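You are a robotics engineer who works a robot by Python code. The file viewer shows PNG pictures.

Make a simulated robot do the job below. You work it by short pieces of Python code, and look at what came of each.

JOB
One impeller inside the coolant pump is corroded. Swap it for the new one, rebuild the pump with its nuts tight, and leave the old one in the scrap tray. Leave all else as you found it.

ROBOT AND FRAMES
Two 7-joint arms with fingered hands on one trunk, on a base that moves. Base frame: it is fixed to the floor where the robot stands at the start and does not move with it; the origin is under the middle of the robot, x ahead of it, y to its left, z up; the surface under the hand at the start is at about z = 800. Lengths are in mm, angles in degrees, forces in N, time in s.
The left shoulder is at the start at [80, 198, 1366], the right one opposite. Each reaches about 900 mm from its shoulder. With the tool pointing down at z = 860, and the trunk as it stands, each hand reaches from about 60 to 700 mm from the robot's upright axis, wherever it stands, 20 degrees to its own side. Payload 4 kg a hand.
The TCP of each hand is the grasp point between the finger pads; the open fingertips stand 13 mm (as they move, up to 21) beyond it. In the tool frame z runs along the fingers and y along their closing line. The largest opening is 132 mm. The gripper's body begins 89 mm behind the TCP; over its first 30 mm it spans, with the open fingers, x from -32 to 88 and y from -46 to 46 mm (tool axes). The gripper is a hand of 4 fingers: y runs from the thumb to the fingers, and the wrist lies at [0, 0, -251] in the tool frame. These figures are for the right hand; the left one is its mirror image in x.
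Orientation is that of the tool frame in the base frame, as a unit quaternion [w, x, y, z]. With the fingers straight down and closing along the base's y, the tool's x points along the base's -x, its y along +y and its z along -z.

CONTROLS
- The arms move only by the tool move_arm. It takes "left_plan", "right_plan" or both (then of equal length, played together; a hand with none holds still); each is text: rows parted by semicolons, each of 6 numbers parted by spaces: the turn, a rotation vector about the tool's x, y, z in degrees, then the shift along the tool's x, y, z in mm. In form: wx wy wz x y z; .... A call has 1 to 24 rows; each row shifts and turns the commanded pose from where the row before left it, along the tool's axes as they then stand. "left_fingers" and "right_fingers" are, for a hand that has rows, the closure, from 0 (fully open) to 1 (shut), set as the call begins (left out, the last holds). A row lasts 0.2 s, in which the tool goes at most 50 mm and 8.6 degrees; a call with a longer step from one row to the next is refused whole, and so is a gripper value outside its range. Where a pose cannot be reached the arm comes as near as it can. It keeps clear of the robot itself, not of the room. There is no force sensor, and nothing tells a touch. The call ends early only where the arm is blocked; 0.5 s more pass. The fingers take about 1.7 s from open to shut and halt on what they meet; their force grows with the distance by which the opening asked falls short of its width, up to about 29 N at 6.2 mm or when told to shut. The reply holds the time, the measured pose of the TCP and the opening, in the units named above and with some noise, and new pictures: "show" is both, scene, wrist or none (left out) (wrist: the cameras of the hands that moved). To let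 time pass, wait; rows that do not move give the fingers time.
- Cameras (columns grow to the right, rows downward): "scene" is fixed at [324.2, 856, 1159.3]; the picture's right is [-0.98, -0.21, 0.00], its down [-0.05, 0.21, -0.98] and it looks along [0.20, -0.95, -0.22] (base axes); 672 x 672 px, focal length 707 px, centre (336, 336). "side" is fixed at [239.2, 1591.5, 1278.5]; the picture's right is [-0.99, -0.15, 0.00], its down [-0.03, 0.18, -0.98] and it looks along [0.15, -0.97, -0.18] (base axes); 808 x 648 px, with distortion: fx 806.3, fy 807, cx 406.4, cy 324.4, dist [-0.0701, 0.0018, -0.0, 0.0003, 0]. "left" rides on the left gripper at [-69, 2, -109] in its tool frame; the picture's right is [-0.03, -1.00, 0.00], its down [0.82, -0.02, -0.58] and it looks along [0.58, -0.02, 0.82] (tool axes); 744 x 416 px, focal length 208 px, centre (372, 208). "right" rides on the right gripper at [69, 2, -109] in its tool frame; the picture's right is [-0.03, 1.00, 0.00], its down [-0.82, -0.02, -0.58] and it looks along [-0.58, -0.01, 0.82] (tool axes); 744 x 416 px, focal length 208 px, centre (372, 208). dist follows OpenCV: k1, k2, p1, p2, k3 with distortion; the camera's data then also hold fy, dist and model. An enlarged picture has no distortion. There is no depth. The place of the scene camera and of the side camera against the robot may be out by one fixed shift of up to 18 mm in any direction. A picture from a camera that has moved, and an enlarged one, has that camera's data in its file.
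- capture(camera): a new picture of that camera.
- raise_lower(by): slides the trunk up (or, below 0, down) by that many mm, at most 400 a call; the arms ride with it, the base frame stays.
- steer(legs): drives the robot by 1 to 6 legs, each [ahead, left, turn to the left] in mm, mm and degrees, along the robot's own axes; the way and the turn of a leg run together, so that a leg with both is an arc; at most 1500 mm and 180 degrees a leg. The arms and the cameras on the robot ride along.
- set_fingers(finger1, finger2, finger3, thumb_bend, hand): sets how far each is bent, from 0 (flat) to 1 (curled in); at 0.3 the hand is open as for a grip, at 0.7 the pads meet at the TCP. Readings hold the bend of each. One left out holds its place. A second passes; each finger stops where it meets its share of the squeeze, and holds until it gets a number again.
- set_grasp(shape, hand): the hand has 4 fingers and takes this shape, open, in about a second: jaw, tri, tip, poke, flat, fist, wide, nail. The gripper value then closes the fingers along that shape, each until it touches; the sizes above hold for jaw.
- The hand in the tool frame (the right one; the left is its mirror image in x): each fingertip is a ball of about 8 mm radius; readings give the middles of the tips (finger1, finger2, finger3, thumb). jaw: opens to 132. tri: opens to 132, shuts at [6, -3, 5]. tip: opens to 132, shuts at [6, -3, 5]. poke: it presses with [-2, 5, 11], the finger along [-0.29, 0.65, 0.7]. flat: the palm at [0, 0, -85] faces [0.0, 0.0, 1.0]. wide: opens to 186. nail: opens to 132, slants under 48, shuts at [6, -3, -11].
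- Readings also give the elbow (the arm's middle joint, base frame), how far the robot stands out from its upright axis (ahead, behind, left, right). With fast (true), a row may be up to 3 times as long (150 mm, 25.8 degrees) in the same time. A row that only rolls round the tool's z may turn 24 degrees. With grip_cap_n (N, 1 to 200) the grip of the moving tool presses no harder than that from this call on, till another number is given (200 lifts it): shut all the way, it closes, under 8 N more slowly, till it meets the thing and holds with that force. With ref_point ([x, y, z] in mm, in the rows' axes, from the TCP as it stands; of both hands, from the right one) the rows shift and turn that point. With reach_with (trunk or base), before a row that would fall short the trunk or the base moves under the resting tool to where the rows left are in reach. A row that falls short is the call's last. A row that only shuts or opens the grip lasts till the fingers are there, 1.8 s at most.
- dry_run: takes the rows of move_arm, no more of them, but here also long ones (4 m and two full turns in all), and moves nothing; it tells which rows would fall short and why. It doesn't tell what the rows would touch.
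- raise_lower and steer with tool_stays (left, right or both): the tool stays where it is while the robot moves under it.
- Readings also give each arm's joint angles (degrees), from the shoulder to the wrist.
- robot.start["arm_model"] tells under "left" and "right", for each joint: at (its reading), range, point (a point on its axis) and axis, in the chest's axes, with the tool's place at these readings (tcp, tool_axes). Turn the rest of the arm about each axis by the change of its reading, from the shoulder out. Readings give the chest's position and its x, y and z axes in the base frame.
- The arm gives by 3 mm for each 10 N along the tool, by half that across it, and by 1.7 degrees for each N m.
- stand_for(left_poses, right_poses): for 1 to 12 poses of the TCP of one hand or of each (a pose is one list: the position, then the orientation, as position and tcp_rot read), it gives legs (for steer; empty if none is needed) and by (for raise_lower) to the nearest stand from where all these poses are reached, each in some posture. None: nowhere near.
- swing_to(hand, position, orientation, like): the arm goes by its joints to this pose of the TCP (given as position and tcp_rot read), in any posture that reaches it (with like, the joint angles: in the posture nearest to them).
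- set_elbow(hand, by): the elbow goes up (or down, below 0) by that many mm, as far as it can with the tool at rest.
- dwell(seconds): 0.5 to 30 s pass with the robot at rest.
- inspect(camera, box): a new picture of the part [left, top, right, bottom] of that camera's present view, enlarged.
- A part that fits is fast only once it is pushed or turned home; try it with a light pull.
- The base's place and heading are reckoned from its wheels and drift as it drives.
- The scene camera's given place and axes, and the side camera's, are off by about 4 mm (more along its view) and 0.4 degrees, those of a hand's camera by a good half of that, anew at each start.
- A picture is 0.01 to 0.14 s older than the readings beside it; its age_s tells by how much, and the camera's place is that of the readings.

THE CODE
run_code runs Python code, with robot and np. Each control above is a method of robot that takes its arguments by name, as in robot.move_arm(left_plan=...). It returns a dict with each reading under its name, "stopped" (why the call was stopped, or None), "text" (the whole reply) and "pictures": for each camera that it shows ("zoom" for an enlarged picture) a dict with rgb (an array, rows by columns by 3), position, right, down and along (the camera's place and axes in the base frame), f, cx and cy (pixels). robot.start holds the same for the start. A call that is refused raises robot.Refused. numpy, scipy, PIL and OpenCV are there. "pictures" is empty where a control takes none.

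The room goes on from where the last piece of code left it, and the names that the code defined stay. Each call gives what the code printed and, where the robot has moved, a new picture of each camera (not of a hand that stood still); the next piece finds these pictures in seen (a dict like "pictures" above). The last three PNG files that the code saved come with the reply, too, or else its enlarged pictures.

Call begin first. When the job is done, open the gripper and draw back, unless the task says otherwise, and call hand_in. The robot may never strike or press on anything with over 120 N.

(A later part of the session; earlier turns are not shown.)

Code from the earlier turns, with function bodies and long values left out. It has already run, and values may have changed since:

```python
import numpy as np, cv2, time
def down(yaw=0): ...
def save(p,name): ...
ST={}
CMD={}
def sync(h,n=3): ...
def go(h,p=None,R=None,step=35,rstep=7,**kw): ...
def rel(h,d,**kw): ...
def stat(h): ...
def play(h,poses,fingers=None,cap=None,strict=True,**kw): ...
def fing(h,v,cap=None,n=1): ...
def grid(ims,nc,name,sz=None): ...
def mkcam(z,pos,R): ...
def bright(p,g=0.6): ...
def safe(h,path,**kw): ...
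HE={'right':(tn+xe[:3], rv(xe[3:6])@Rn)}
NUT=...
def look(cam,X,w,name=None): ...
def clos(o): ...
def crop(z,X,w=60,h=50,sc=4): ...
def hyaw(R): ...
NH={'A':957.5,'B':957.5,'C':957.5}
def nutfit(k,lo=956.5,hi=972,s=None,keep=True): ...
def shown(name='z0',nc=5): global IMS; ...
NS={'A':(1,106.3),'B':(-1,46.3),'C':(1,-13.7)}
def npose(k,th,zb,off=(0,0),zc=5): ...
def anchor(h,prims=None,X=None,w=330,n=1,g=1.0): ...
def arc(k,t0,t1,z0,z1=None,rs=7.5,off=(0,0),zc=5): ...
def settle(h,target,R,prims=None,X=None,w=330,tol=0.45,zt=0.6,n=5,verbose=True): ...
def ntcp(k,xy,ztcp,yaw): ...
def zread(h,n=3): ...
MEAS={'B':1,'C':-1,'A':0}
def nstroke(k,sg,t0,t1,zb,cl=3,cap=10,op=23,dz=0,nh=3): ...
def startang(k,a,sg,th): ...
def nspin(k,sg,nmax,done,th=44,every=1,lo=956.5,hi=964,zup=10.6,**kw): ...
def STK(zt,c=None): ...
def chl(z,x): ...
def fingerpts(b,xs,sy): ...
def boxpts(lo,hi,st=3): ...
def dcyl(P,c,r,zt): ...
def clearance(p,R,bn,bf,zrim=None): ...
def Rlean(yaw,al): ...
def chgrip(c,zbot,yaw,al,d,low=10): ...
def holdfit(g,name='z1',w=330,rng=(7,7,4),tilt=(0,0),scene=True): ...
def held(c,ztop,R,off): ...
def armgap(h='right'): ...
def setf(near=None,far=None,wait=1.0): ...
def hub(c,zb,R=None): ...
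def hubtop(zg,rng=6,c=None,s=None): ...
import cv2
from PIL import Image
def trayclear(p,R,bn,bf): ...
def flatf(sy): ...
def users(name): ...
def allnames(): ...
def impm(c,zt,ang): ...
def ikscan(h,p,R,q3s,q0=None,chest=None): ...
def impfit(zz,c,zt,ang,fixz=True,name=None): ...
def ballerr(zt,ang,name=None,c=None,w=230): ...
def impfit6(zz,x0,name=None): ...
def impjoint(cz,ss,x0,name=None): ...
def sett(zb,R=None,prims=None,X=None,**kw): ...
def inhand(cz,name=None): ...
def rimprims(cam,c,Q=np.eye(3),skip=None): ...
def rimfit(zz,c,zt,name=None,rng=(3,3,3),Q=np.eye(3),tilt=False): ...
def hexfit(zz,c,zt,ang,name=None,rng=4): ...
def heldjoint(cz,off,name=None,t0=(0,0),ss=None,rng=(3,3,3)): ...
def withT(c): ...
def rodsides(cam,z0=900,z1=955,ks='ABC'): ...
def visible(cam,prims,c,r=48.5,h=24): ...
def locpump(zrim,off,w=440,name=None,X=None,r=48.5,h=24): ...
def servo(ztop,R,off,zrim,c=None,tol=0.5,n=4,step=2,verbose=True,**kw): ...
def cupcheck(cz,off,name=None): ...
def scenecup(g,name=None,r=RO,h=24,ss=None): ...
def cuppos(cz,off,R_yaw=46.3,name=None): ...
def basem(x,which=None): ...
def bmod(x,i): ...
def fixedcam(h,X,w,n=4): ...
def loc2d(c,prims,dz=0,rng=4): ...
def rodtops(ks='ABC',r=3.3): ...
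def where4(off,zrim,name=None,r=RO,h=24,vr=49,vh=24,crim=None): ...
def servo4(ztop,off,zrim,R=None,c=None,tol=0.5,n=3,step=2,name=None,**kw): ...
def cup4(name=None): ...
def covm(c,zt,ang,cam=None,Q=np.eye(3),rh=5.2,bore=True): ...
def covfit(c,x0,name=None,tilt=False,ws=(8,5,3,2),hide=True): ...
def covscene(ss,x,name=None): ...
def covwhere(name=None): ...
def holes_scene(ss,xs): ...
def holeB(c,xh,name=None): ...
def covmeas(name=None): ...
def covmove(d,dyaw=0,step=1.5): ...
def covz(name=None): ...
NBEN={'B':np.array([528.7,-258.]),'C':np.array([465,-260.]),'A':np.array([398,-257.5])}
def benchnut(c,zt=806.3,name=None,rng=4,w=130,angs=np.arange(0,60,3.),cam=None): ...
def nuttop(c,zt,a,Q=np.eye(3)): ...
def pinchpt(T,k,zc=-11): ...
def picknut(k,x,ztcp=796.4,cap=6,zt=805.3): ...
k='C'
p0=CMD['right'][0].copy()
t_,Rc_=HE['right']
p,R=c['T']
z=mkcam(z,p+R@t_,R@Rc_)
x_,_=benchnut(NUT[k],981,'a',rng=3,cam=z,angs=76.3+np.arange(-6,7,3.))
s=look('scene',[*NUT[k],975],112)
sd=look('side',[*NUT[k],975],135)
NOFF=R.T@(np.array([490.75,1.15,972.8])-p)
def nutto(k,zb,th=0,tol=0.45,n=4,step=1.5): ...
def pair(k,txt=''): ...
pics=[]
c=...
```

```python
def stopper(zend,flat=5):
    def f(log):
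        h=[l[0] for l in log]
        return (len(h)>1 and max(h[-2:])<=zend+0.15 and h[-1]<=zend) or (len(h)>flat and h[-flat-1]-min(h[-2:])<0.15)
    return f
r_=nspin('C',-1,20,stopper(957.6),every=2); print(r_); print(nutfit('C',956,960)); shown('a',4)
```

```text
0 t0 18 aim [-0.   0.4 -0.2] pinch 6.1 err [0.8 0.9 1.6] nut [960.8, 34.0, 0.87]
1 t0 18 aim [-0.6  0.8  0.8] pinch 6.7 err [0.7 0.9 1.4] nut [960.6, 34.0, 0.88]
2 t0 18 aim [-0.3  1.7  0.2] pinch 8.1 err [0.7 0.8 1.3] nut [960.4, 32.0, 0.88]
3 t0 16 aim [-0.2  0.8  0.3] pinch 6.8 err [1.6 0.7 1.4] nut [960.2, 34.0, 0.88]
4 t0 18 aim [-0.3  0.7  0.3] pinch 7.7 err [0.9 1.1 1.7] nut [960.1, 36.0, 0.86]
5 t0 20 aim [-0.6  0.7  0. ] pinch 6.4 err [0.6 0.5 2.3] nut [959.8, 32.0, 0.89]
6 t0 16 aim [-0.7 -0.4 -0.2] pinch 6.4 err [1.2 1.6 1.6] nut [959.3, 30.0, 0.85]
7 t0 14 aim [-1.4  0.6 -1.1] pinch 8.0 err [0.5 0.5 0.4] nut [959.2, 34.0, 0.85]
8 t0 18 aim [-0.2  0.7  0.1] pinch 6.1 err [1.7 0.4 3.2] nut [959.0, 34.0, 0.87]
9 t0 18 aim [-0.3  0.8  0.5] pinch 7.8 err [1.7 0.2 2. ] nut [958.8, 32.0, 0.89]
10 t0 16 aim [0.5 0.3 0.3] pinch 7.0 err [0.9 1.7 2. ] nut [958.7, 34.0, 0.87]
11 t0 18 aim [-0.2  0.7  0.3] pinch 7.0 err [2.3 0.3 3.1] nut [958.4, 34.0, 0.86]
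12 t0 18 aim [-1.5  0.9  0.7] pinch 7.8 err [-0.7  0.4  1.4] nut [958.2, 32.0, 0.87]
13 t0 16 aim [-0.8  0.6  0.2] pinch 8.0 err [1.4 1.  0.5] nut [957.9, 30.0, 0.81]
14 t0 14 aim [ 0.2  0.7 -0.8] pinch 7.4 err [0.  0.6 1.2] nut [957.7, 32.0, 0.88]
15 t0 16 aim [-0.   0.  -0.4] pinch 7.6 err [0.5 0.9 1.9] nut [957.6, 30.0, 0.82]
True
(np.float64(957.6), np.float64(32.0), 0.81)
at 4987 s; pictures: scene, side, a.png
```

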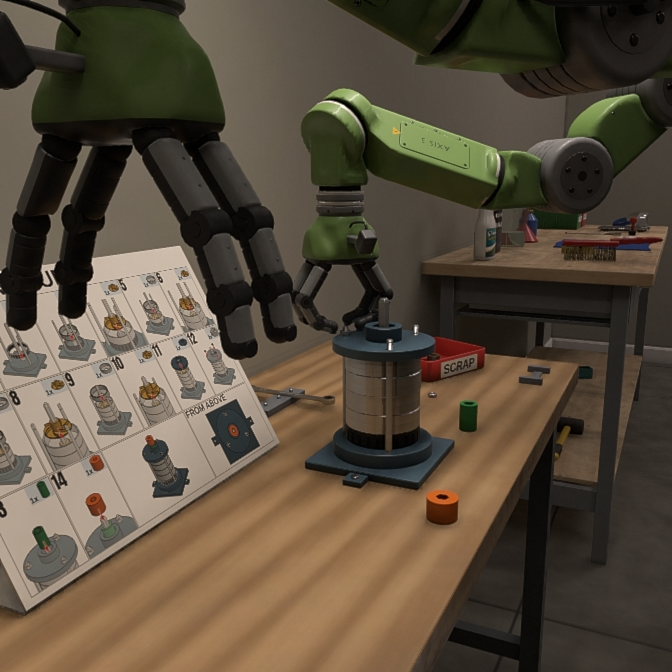

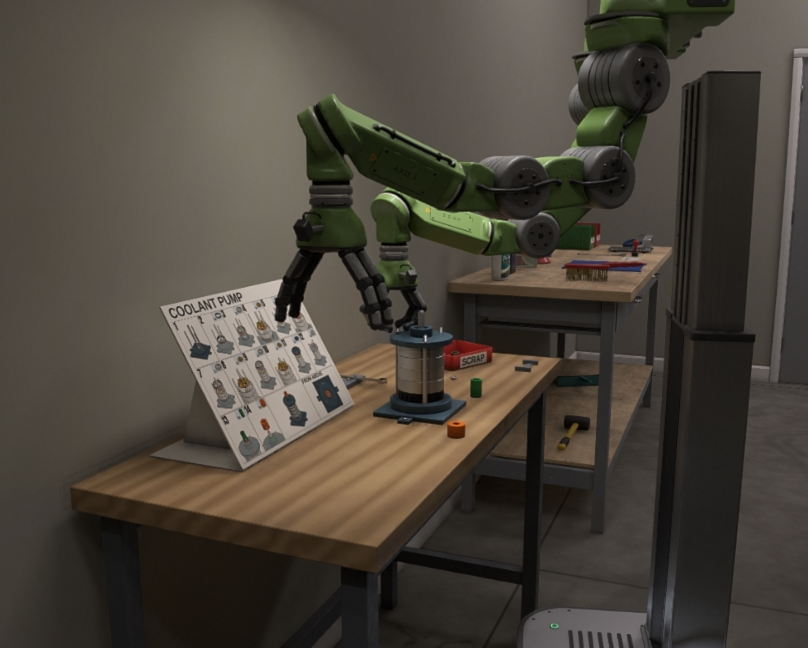

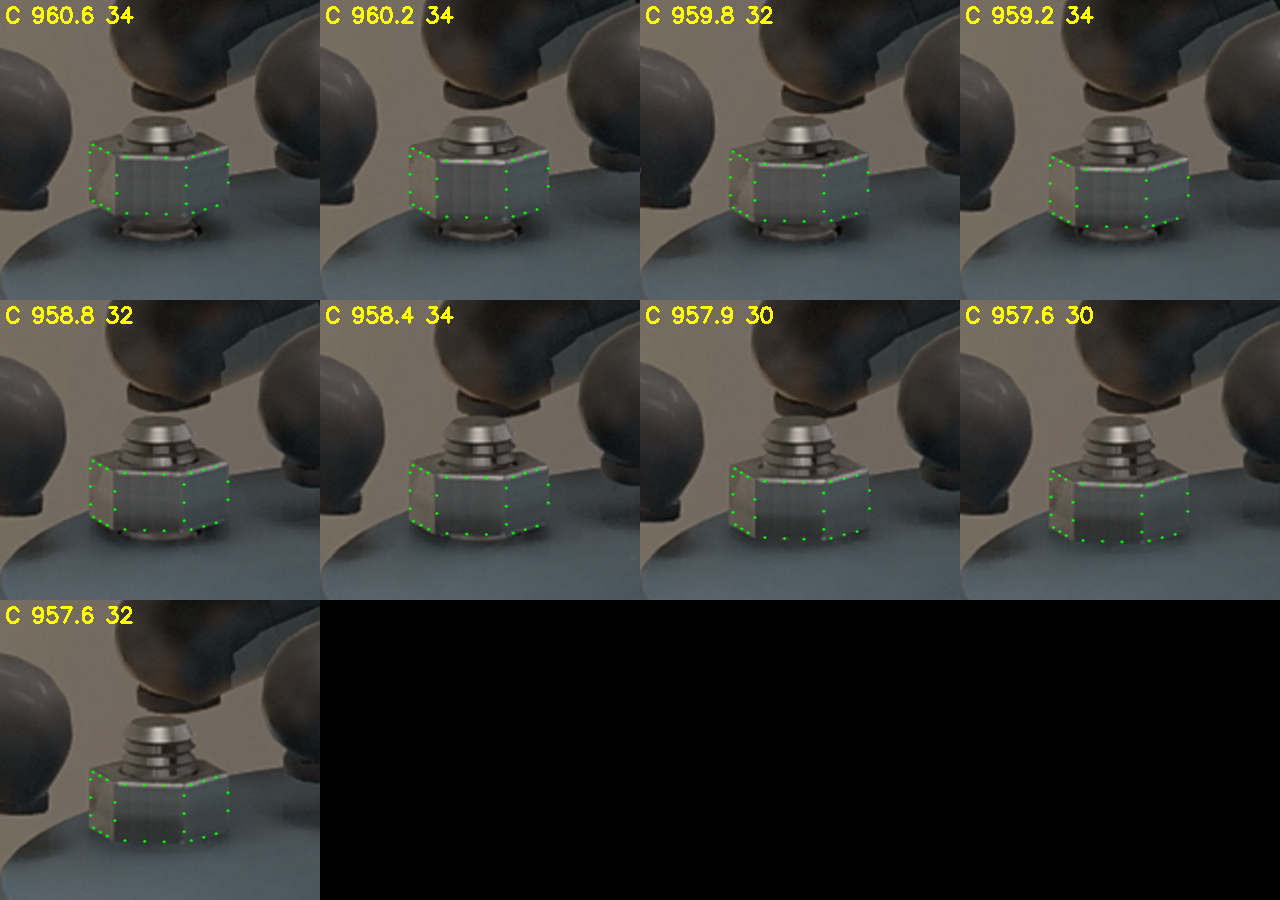

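```python
def nshort(k,nmax,deg=36,th=44,zup=10.6):
    zc=-11; tm=MEAS[k]*40; tot=0; stall=0
    def goto(t,zb):
        t0=(hyaw(CMD['right'][1])-NS[k][1]+180)%360-180; z0=CMD['right'][0][2]-zc
        play('right',arc(k,t0,t,max(z0,zb),zb,rs=8.4,zc=zc))
    goto(tm,970); f=nutfit(k,956,960,keep=False)
    for i in range(nmax):
        zb=957.4+zup; t=(f[1]-(NS[k][1]+90))%60; c=[t+60*j for j in range(-2,2) if -th-3<=t+60*j-deg and t+60*j<=th+3]
        if c: t0=c[0]; d=deg
        else: t0=startang(k,f[1],-1,th); d=min(deg,t0+th+3)
        goto(t0,zb+2); cc,e=anchor('right',g=0.6); go('right',*npose(k,t0,zb,zc=zc),step=3)
        p,er=nstroke(k,-1,t0,t0-d,zb); goto(tm,zb+2); f2=nutfit(k,956,960)
        dt=(f[1]-f2[1]+8)%60-8; tot+=dt; print(i,'t0',round(t0),'d',round(d),'pinch',p,'err',er,'nut',[float(v) for v in f2],'turned',dt,'total',tot); f=f2
        if dt<0.4*d: stall+=1
        if stall>=1 or np.linalg.norm(er)>5: break
    return f,tot
f_,tot=nshort('C',9); shown('a',5)
```

```text
0 t0 14 d 36 pinch 7.2 err [0.2 0.3 1.8] nut [957.3, 56.0, 0.81] turned 34.0 total 34.0
1 t0 40 d 36 pinch 7.9 err [1.3 0.4 2.3] nut [957.5, 20.0, 0.85] turned 36.0 total 70.0
2 t0 4 d 36 pinch 7.1 err [0.7 1.2 2.3] nut [957.3, 44.0, 0.86] turned 36.0 total 106.0
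3 t0 28 d 36 pinch 7.8 err [0.6 0.3 1.1] nut [957.6, 10.0, 0.86] turned 34.0 total 140.0
4 t0 -6 d 36 pinch 8.6 err [0.8 1.  2.1] nut [957.2, 38.0, 0.85] turned 32.0 total 172.0
5 t0 22 d 36 pinch 9.3 err [1.4 1.2 1.7] nut [957.2, 20.0, 0.83] turned 18.0 total 190.0
6 t0 4 d 36 pinch 8.5 err [1.1 1.  1.8] nut [957.1, 52.0, 0.85] turned 28.0 total 218.0
7 t0 36 d 36 pinch 10.2 err [1.2 1.8 0.1] nut [957.1, 52.0, 0.87] turned 0.0 total 218.0
at 5055 s; pictures: scene, side, a.png
```

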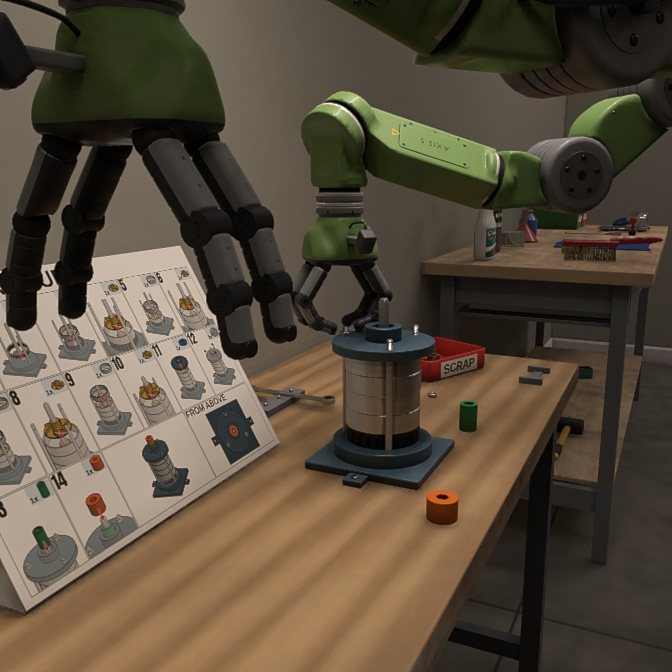

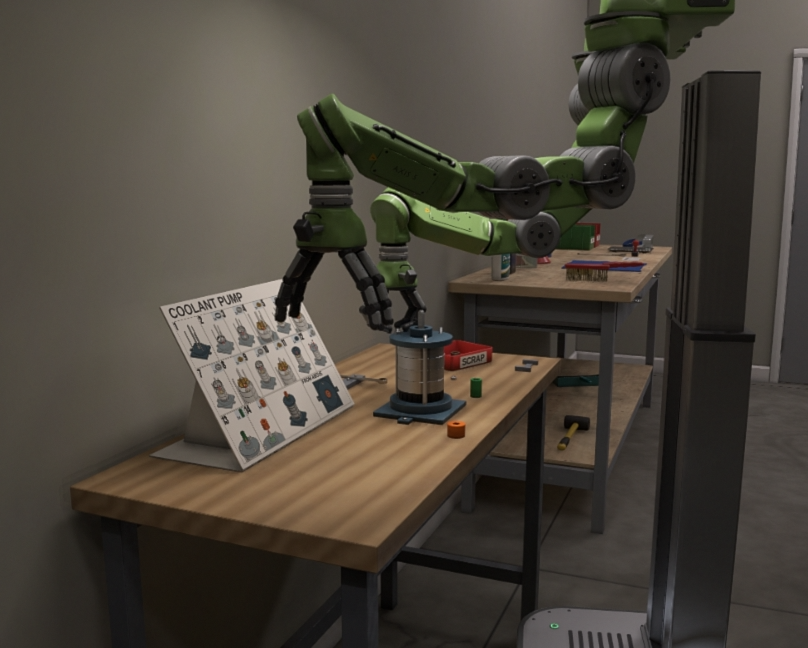

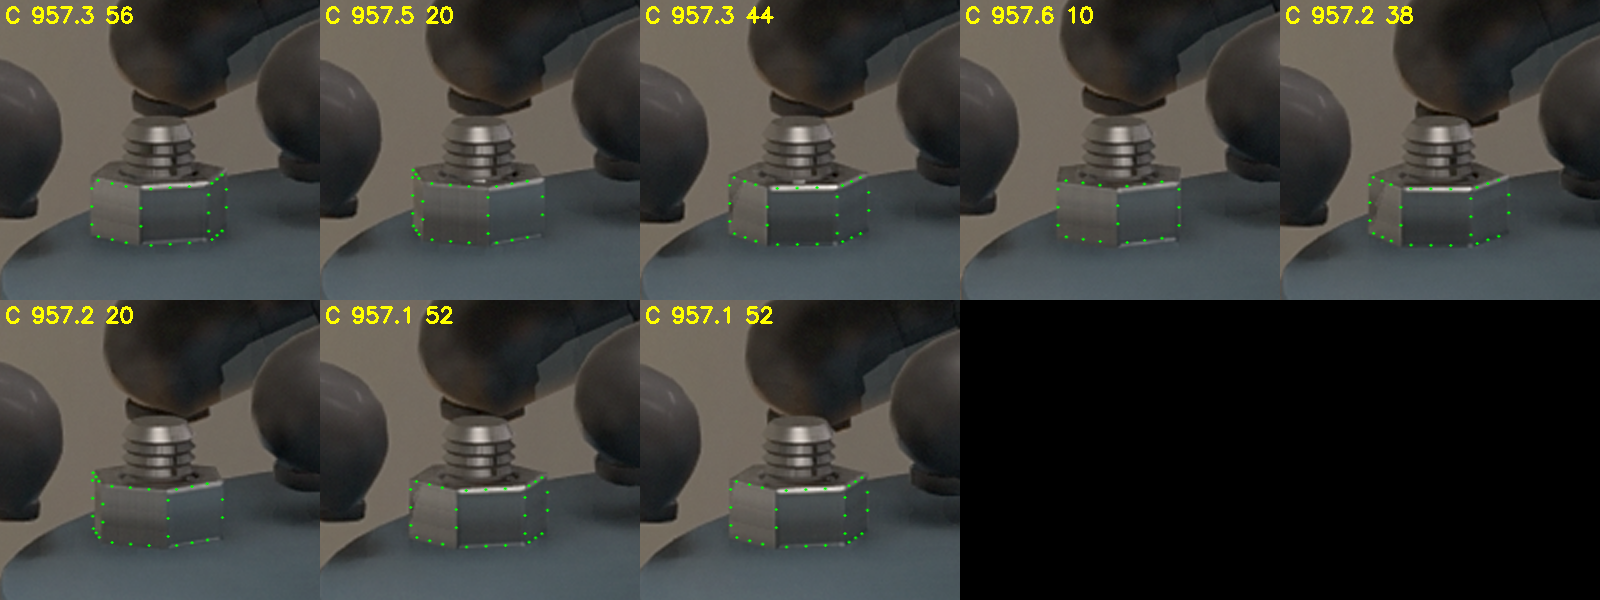

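```python
def leave(k):
    th=(hyaw(CMD['right'][1])-NS[k][1]+180)%360-180; z0=CMD['right'][0][2]+11
    go('right',*npose(k,th,max(z0,985),zc=-11),step=4); play('right',arc(k,th,0,985,990,zc=-11)); go('right',*npose(k,0,1035,zc=-11),step=12)
leave('C'); k='B'
safe('right',[ntcp(k,NBEN[k],1024,0),ntcp(k,NBEN[k],830,0)],step=18,rstep=4); fing('right',clos(24),cap=7,n=3); sync('right')
x_,cam=benchnut(NBEN[k],805.3,'b'); print(x_,cam['T'][0])
c_,yw=picknut(k,x_)
```

```text
[ 530.3 -258.6   28.7] [ 510.5 -255.3  825.4]
  nut [ 529.2 -258.9   89.3] e [ 1.6 -0.1] z 801.3333333333334
  nut [ 530.5 -258.5   90.6] e [-0.5  0.4] z 802.2999999999998
  nut [ 530.6 -258.4   88.5] e [-0.6  0.3] z 802.2999999999998
  z [ 514.3 -259.   797.3]
[[18.2, 5.2, -11.2], [-17.8, 14.1, -12.0], [-17.5, -14.3, -11.0], [18.1, -5.1, -11.5]]
[[17.5, 3.1, -11.1], [-18.2, 10.6, -10.8], [-17.6, -12.1, -10.9], [17.8, -8.1, -11.8]]
at 5082 s; pictures: scene, right, side, b.png, a.png
```

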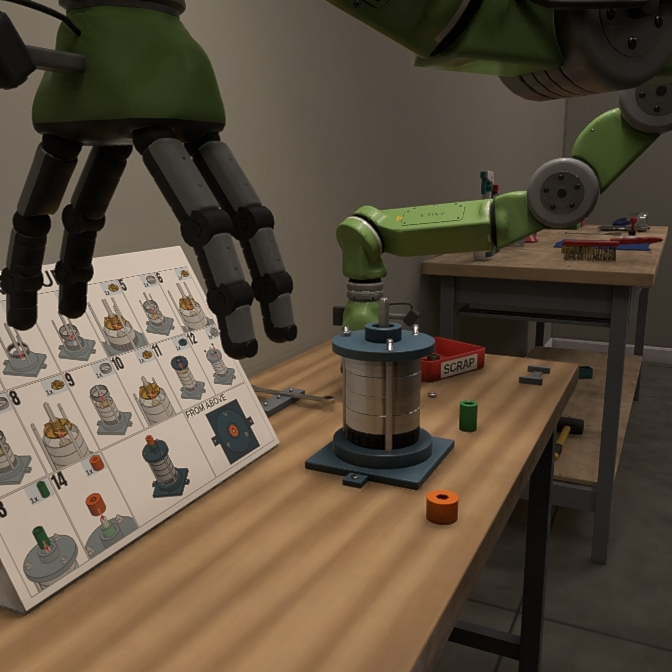

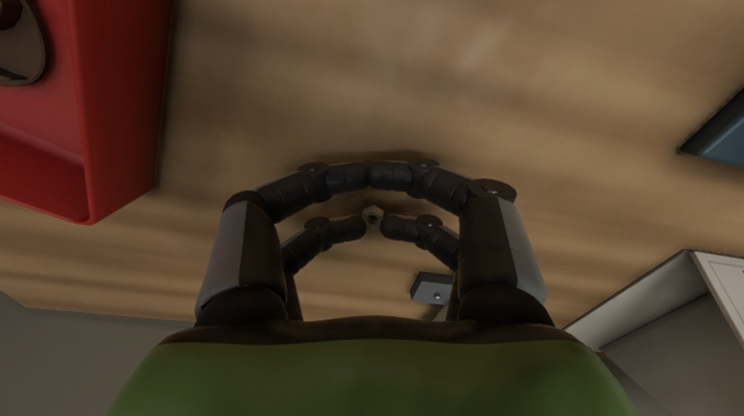

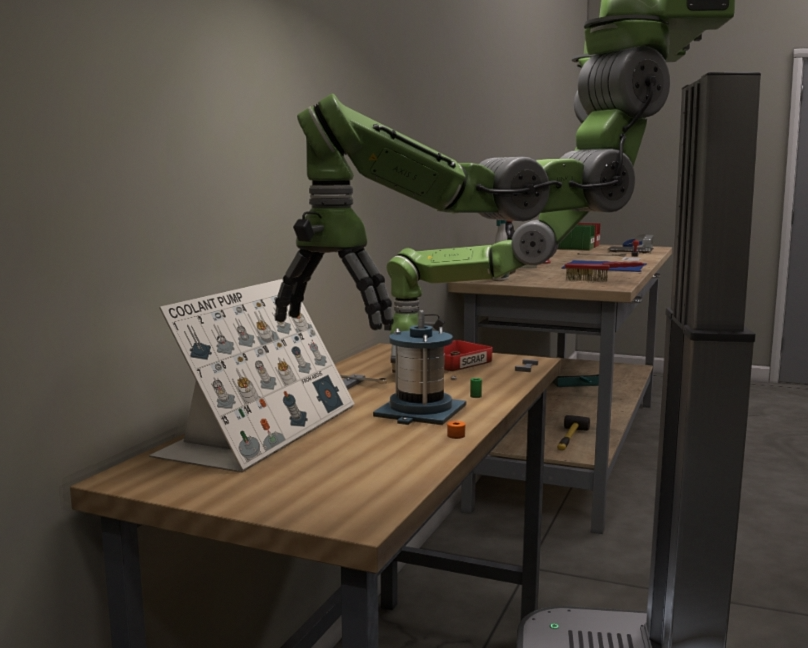

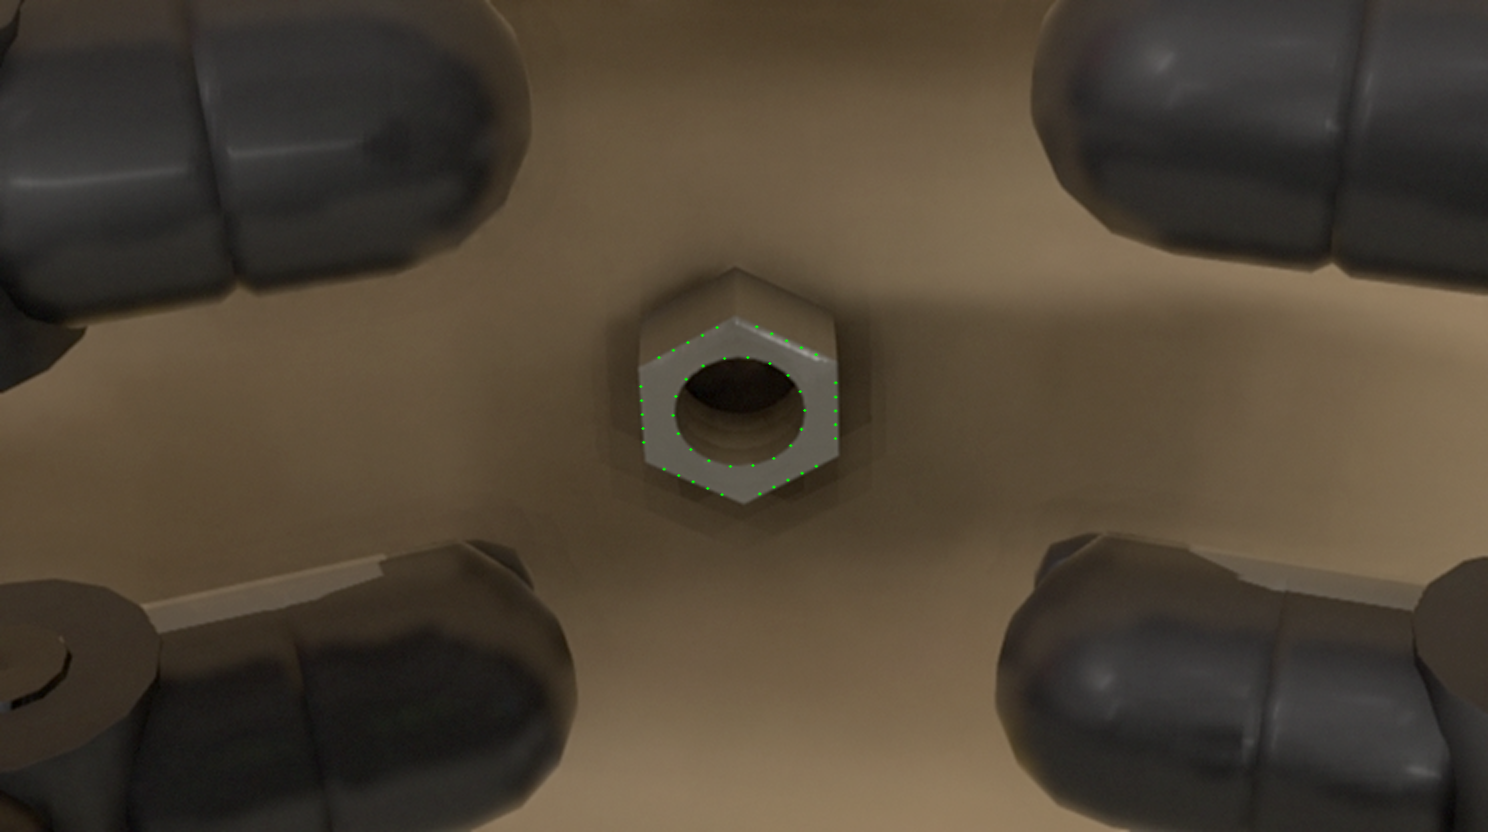

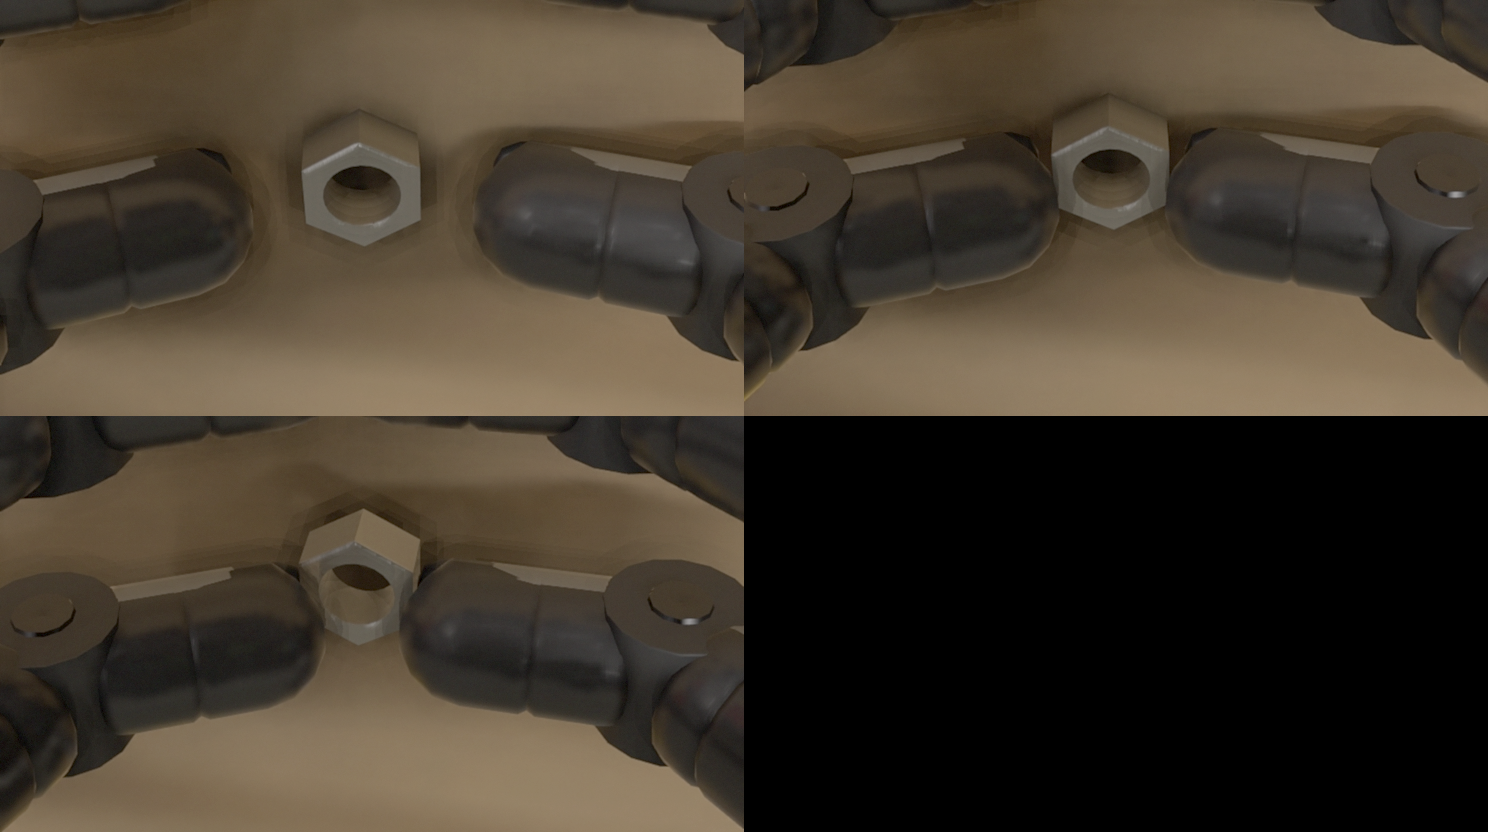

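```python
rel('right',[0,0,-10],step=2); print(zread('right',2)); rel('right',[0,0,-2.2],step=0.7); print(zread('right',2)); za=look('right',[*c_,808],130)
fing('right',clos(24),cap=5,n=4); rel('right',[0,0,8],step=2); 
x_,cam=benchnut(c_,805.3,'b'); print(x_,cam['T'][0]); save(za,'c')
```

```text
[ 513.5 -257.6  800.8]
[ 513.7 -258.8  798.8]
[ 529.  -259.1   28.8] [ 513.9 -258.3  805.9]
at 5091 s; pictures: scene, right, side, b.png, c.png
```

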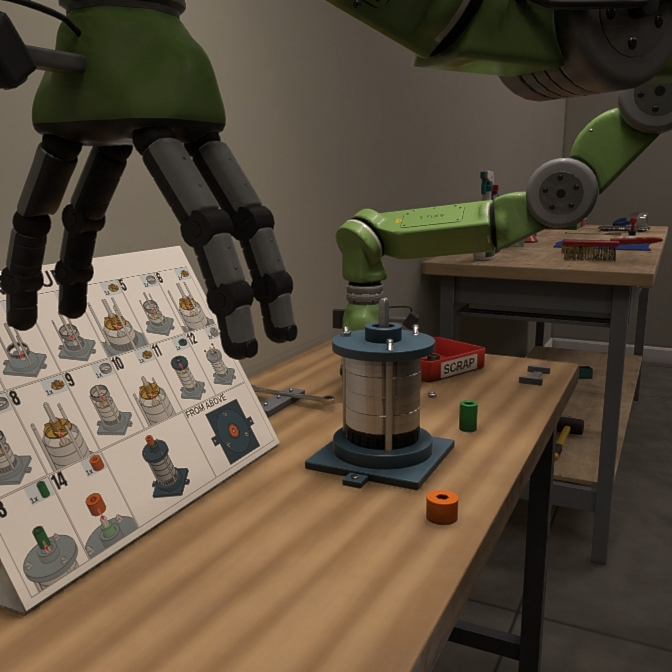

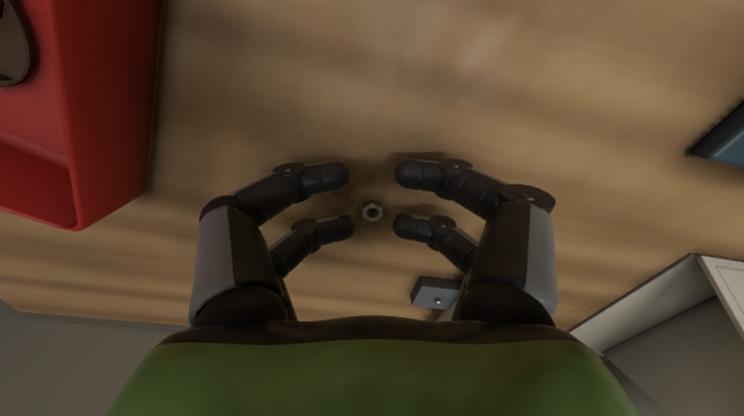

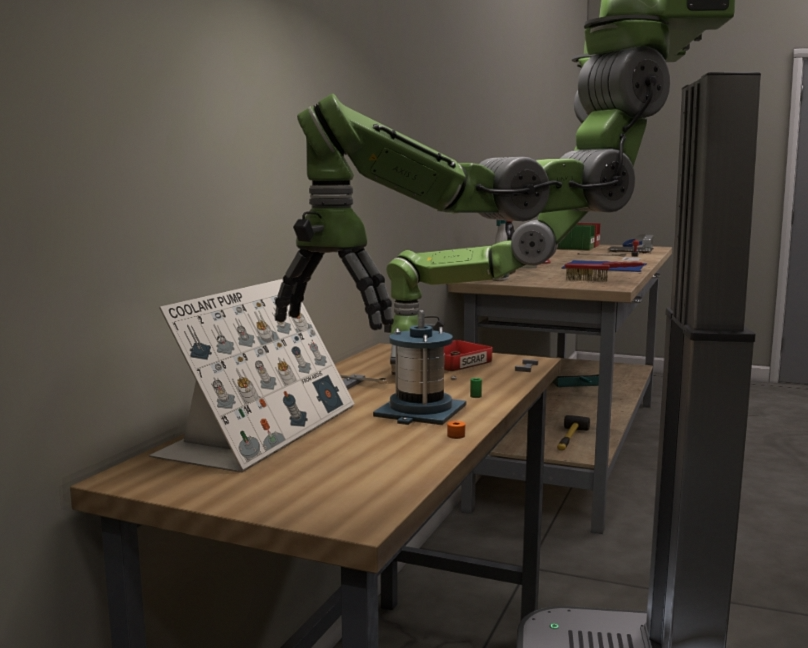

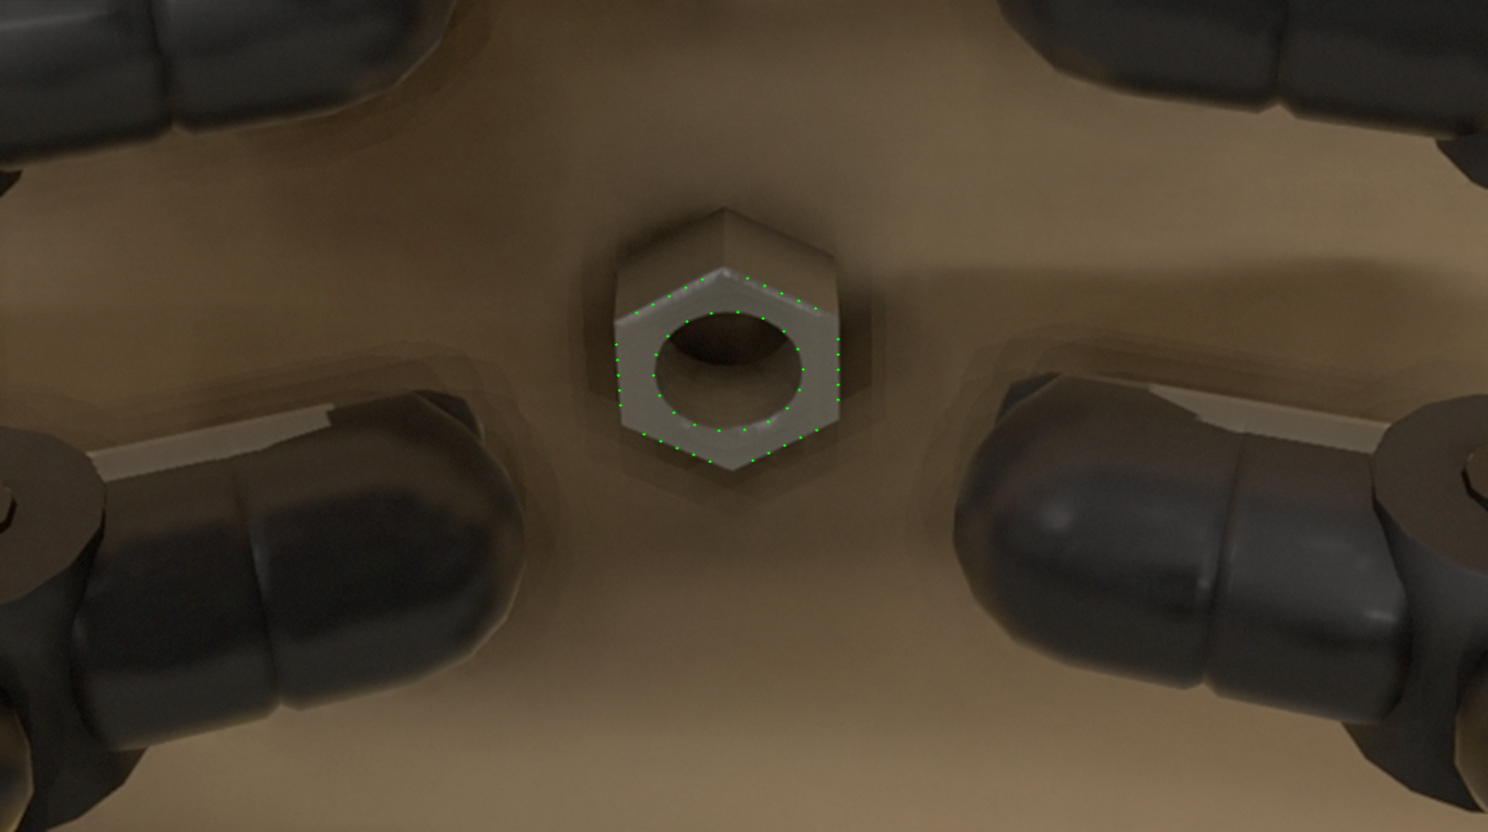

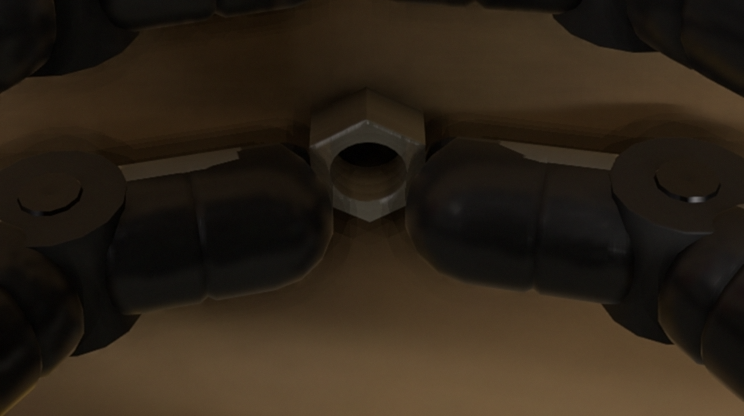

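```python
import inspect as _i
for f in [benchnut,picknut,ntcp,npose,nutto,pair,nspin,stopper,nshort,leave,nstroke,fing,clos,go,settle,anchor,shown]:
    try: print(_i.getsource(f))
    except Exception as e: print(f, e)
print(x_, NBEN, NOFF, NH, NS)
print(stat('right'))
```

```text
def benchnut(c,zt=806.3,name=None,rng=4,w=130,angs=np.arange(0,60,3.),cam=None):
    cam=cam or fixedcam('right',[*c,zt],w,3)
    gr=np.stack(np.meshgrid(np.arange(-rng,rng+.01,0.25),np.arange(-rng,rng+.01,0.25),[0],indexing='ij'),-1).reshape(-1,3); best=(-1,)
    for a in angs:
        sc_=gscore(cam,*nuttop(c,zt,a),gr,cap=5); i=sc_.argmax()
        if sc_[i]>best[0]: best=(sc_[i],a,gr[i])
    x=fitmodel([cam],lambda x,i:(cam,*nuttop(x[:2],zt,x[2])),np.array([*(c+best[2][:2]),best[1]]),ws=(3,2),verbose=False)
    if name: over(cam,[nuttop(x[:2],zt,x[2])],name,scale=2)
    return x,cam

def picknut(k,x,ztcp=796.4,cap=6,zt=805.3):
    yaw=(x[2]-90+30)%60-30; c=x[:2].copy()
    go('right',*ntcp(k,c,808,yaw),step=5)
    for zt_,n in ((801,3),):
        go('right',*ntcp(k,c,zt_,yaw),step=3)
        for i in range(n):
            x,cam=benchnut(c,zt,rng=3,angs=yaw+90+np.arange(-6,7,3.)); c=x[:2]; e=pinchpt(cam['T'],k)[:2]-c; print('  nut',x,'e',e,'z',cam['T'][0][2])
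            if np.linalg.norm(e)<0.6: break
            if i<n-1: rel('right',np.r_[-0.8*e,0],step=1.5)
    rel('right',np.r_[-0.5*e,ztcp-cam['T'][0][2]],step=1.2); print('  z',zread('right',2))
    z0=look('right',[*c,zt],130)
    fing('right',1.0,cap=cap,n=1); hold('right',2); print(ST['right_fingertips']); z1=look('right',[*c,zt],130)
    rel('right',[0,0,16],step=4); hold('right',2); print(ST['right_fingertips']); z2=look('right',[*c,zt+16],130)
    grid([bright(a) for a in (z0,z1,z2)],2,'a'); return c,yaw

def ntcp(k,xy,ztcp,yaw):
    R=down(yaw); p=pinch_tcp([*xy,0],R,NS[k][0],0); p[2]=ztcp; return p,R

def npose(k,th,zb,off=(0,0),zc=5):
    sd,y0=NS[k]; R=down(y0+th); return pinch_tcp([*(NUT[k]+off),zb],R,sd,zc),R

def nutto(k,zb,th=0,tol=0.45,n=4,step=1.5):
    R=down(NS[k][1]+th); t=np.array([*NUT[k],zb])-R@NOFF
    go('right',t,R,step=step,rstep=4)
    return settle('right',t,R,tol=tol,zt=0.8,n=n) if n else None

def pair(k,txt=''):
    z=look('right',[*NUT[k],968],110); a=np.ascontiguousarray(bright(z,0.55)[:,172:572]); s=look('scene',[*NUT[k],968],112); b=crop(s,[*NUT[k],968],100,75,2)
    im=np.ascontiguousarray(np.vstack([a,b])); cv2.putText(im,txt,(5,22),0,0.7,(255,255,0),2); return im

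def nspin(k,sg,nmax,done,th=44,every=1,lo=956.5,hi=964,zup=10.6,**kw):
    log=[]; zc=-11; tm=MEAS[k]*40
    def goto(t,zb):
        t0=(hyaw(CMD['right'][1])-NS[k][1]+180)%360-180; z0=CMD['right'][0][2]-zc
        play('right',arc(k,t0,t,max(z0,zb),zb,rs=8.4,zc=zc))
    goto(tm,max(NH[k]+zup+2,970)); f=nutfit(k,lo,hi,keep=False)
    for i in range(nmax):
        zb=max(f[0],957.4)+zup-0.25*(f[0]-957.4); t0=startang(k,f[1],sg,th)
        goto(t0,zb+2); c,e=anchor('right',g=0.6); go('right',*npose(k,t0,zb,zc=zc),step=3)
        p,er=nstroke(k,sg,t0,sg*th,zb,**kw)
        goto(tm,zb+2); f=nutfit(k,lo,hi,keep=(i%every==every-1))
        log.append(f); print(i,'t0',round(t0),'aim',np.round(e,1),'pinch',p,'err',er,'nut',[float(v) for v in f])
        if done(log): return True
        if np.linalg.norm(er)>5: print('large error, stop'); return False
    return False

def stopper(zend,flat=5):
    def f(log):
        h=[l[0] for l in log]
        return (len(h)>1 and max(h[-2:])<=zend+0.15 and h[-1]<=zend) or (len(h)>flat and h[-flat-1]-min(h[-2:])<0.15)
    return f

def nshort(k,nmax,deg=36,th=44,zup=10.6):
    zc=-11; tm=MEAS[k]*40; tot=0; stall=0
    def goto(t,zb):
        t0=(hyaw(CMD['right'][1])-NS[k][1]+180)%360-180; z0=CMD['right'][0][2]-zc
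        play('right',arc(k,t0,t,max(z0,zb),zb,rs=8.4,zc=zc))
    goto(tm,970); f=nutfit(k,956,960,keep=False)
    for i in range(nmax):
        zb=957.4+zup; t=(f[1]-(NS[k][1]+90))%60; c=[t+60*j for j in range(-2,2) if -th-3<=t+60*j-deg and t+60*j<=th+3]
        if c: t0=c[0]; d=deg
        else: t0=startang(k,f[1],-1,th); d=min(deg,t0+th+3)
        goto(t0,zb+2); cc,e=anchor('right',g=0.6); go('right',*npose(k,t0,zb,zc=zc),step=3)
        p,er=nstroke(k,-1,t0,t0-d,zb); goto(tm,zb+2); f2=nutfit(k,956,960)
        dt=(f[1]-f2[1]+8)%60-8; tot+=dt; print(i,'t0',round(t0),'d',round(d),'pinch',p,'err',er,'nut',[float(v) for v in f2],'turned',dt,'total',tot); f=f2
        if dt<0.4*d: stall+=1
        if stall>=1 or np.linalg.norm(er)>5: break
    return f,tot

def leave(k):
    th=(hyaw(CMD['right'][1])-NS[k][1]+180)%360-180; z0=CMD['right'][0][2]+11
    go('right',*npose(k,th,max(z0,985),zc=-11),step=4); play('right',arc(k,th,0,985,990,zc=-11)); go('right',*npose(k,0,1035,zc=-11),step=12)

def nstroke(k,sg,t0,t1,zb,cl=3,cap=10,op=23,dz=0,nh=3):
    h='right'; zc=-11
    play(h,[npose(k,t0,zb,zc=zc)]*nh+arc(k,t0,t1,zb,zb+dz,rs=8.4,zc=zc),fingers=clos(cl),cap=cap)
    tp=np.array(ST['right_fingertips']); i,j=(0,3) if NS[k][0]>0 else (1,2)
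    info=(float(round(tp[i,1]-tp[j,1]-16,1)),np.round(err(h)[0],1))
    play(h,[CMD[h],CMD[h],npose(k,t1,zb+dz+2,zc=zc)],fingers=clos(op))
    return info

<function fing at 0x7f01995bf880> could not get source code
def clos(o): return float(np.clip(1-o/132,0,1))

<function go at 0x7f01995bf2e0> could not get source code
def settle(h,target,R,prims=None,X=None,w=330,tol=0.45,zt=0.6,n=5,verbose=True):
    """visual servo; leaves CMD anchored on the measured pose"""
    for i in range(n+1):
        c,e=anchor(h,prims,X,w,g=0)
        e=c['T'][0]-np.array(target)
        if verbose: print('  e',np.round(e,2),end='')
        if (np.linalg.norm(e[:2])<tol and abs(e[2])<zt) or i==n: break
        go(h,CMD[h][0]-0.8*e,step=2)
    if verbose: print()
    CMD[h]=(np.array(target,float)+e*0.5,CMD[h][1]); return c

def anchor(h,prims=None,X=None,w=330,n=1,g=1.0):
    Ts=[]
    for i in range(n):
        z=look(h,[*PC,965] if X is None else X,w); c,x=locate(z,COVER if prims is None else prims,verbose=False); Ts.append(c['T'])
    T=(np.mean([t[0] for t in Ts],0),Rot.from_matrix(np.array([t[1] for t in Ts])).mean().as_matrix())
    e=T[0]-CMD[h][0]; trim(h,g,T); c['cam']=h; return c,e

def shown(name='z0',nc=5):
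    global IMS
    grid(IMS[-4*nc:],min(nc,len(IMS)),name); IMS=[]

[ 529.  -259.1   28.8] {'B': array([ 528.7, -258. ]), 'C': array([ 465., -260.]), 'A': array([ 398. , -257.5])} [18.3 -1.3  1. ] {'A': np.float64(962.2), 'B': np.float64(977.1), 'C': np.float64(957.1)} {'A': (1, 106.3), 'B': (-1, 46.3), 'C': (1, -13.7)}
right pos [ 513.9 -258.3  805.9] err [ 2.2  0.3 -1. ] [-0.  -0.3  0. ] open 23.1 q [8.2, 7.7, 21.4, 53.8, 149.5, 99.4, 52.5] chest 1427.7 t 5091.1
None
at 5091 s; pictures: none, as the robot has not moved
```

```python
x_,cam=benchnut(np.array([529.0,-259.1]),805.3,'b')
print(x_, cam['T'][0], pinchpt(cam['T'],'B'))
s=look('scene',[529,-259,805],100); save(s,'c')
print(ST['right_fingertips'])
```

```text
[ 529.1 -259.    28.9] [ 513.9 -258.3  805.9] [ 531.8 -258.7  817. ]
[[17.4, 19.9, -10.9], [-18.5, 20.4, -11.1], [-18.0, -20.4, -10.5], [17.5, -20.6, -10.1]]
at 5093 s; pictures: scene, side, b.png, c.png
```

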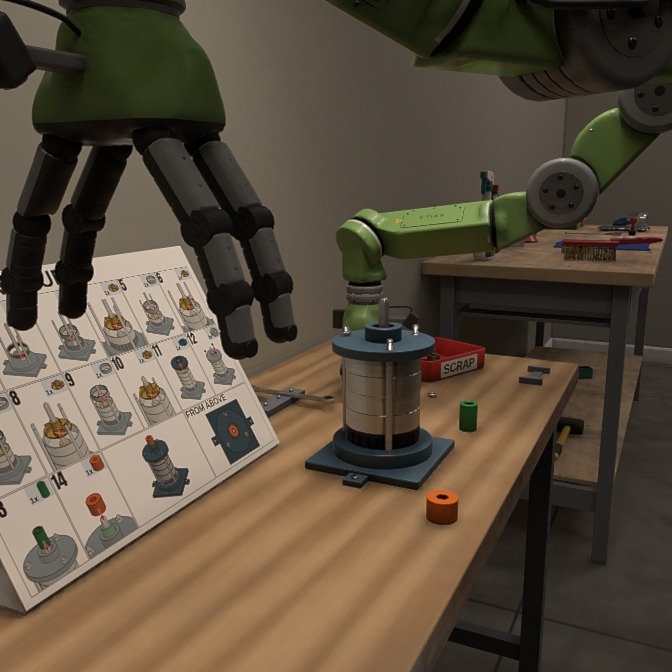

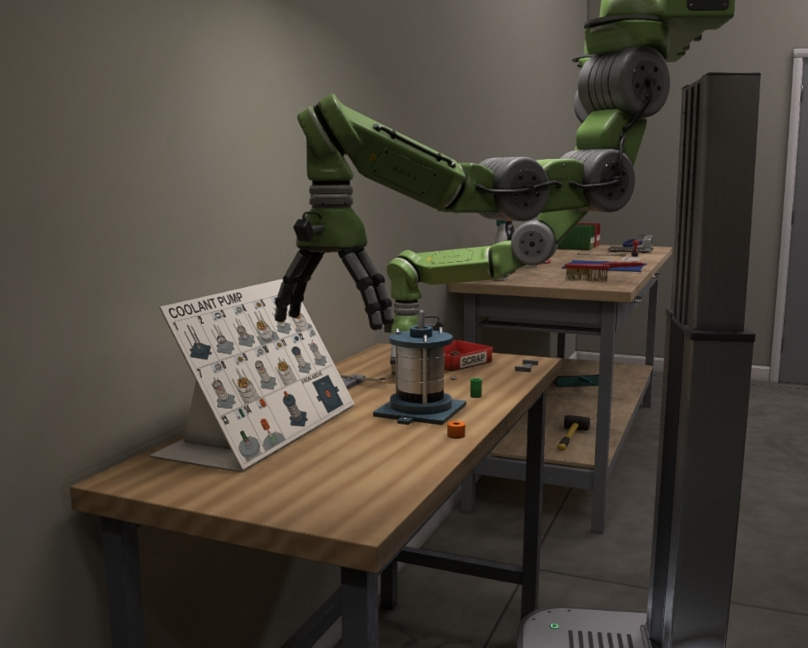

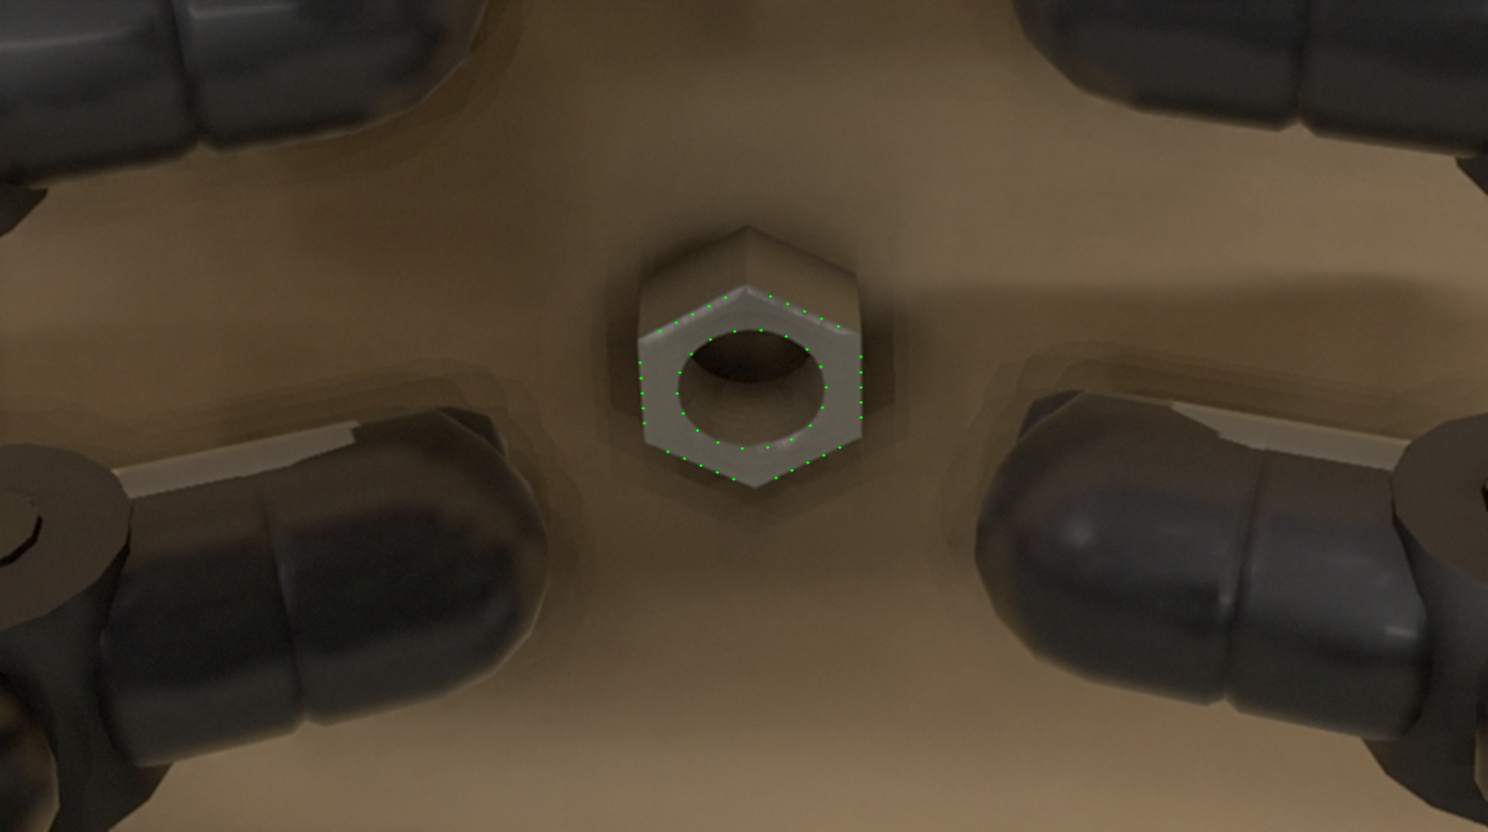

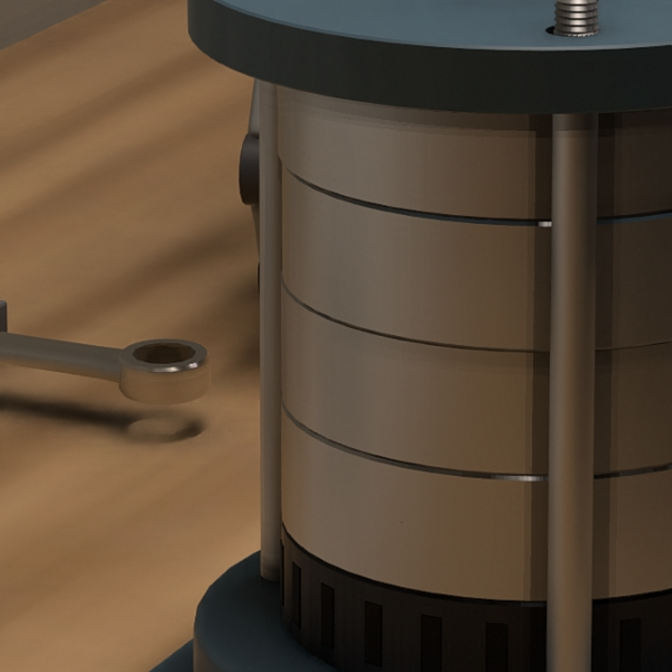

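```python
c_,yaw_=picknut('B',x_,ztcp=798.0,cap=8)
print(c_,yaw_); stat('right')
```

```text
nut [ 528.9 -259.7   89.1] e [ 2.7 -0.3] z 801.0
  nut [ 528.8 -260.    88.7] e [ 0.2 -0.5] z 800.4
  z [ 509.4 -259.1  799.2]
[[18.2, 4.4, -12.1], [-17.6, 12.7, -11.1], [-18.5, -11.8, -11.2], [18.4, -8.4, -10.5]]
[[18.0, 4.0, -12.5], [-17.6, 12.7, -11.1], [-18.5, -11.8, -11.2], [17.8, -7.6, -12.3]]
[ 528.8 -260. ] -1.0510846331785046
right pos [ 510.2 -259.8  814.9] err [ 1.4 -1.6  0.3] [-0.1 -0.1  0.4] open 2.4 q [8.2, 6.2, 23.0, 55.4, 148.4, 101.7, 50.9] chest 1427.7 t 5104.0
at 5104 s; pictures: scene, right, side, a.png
```

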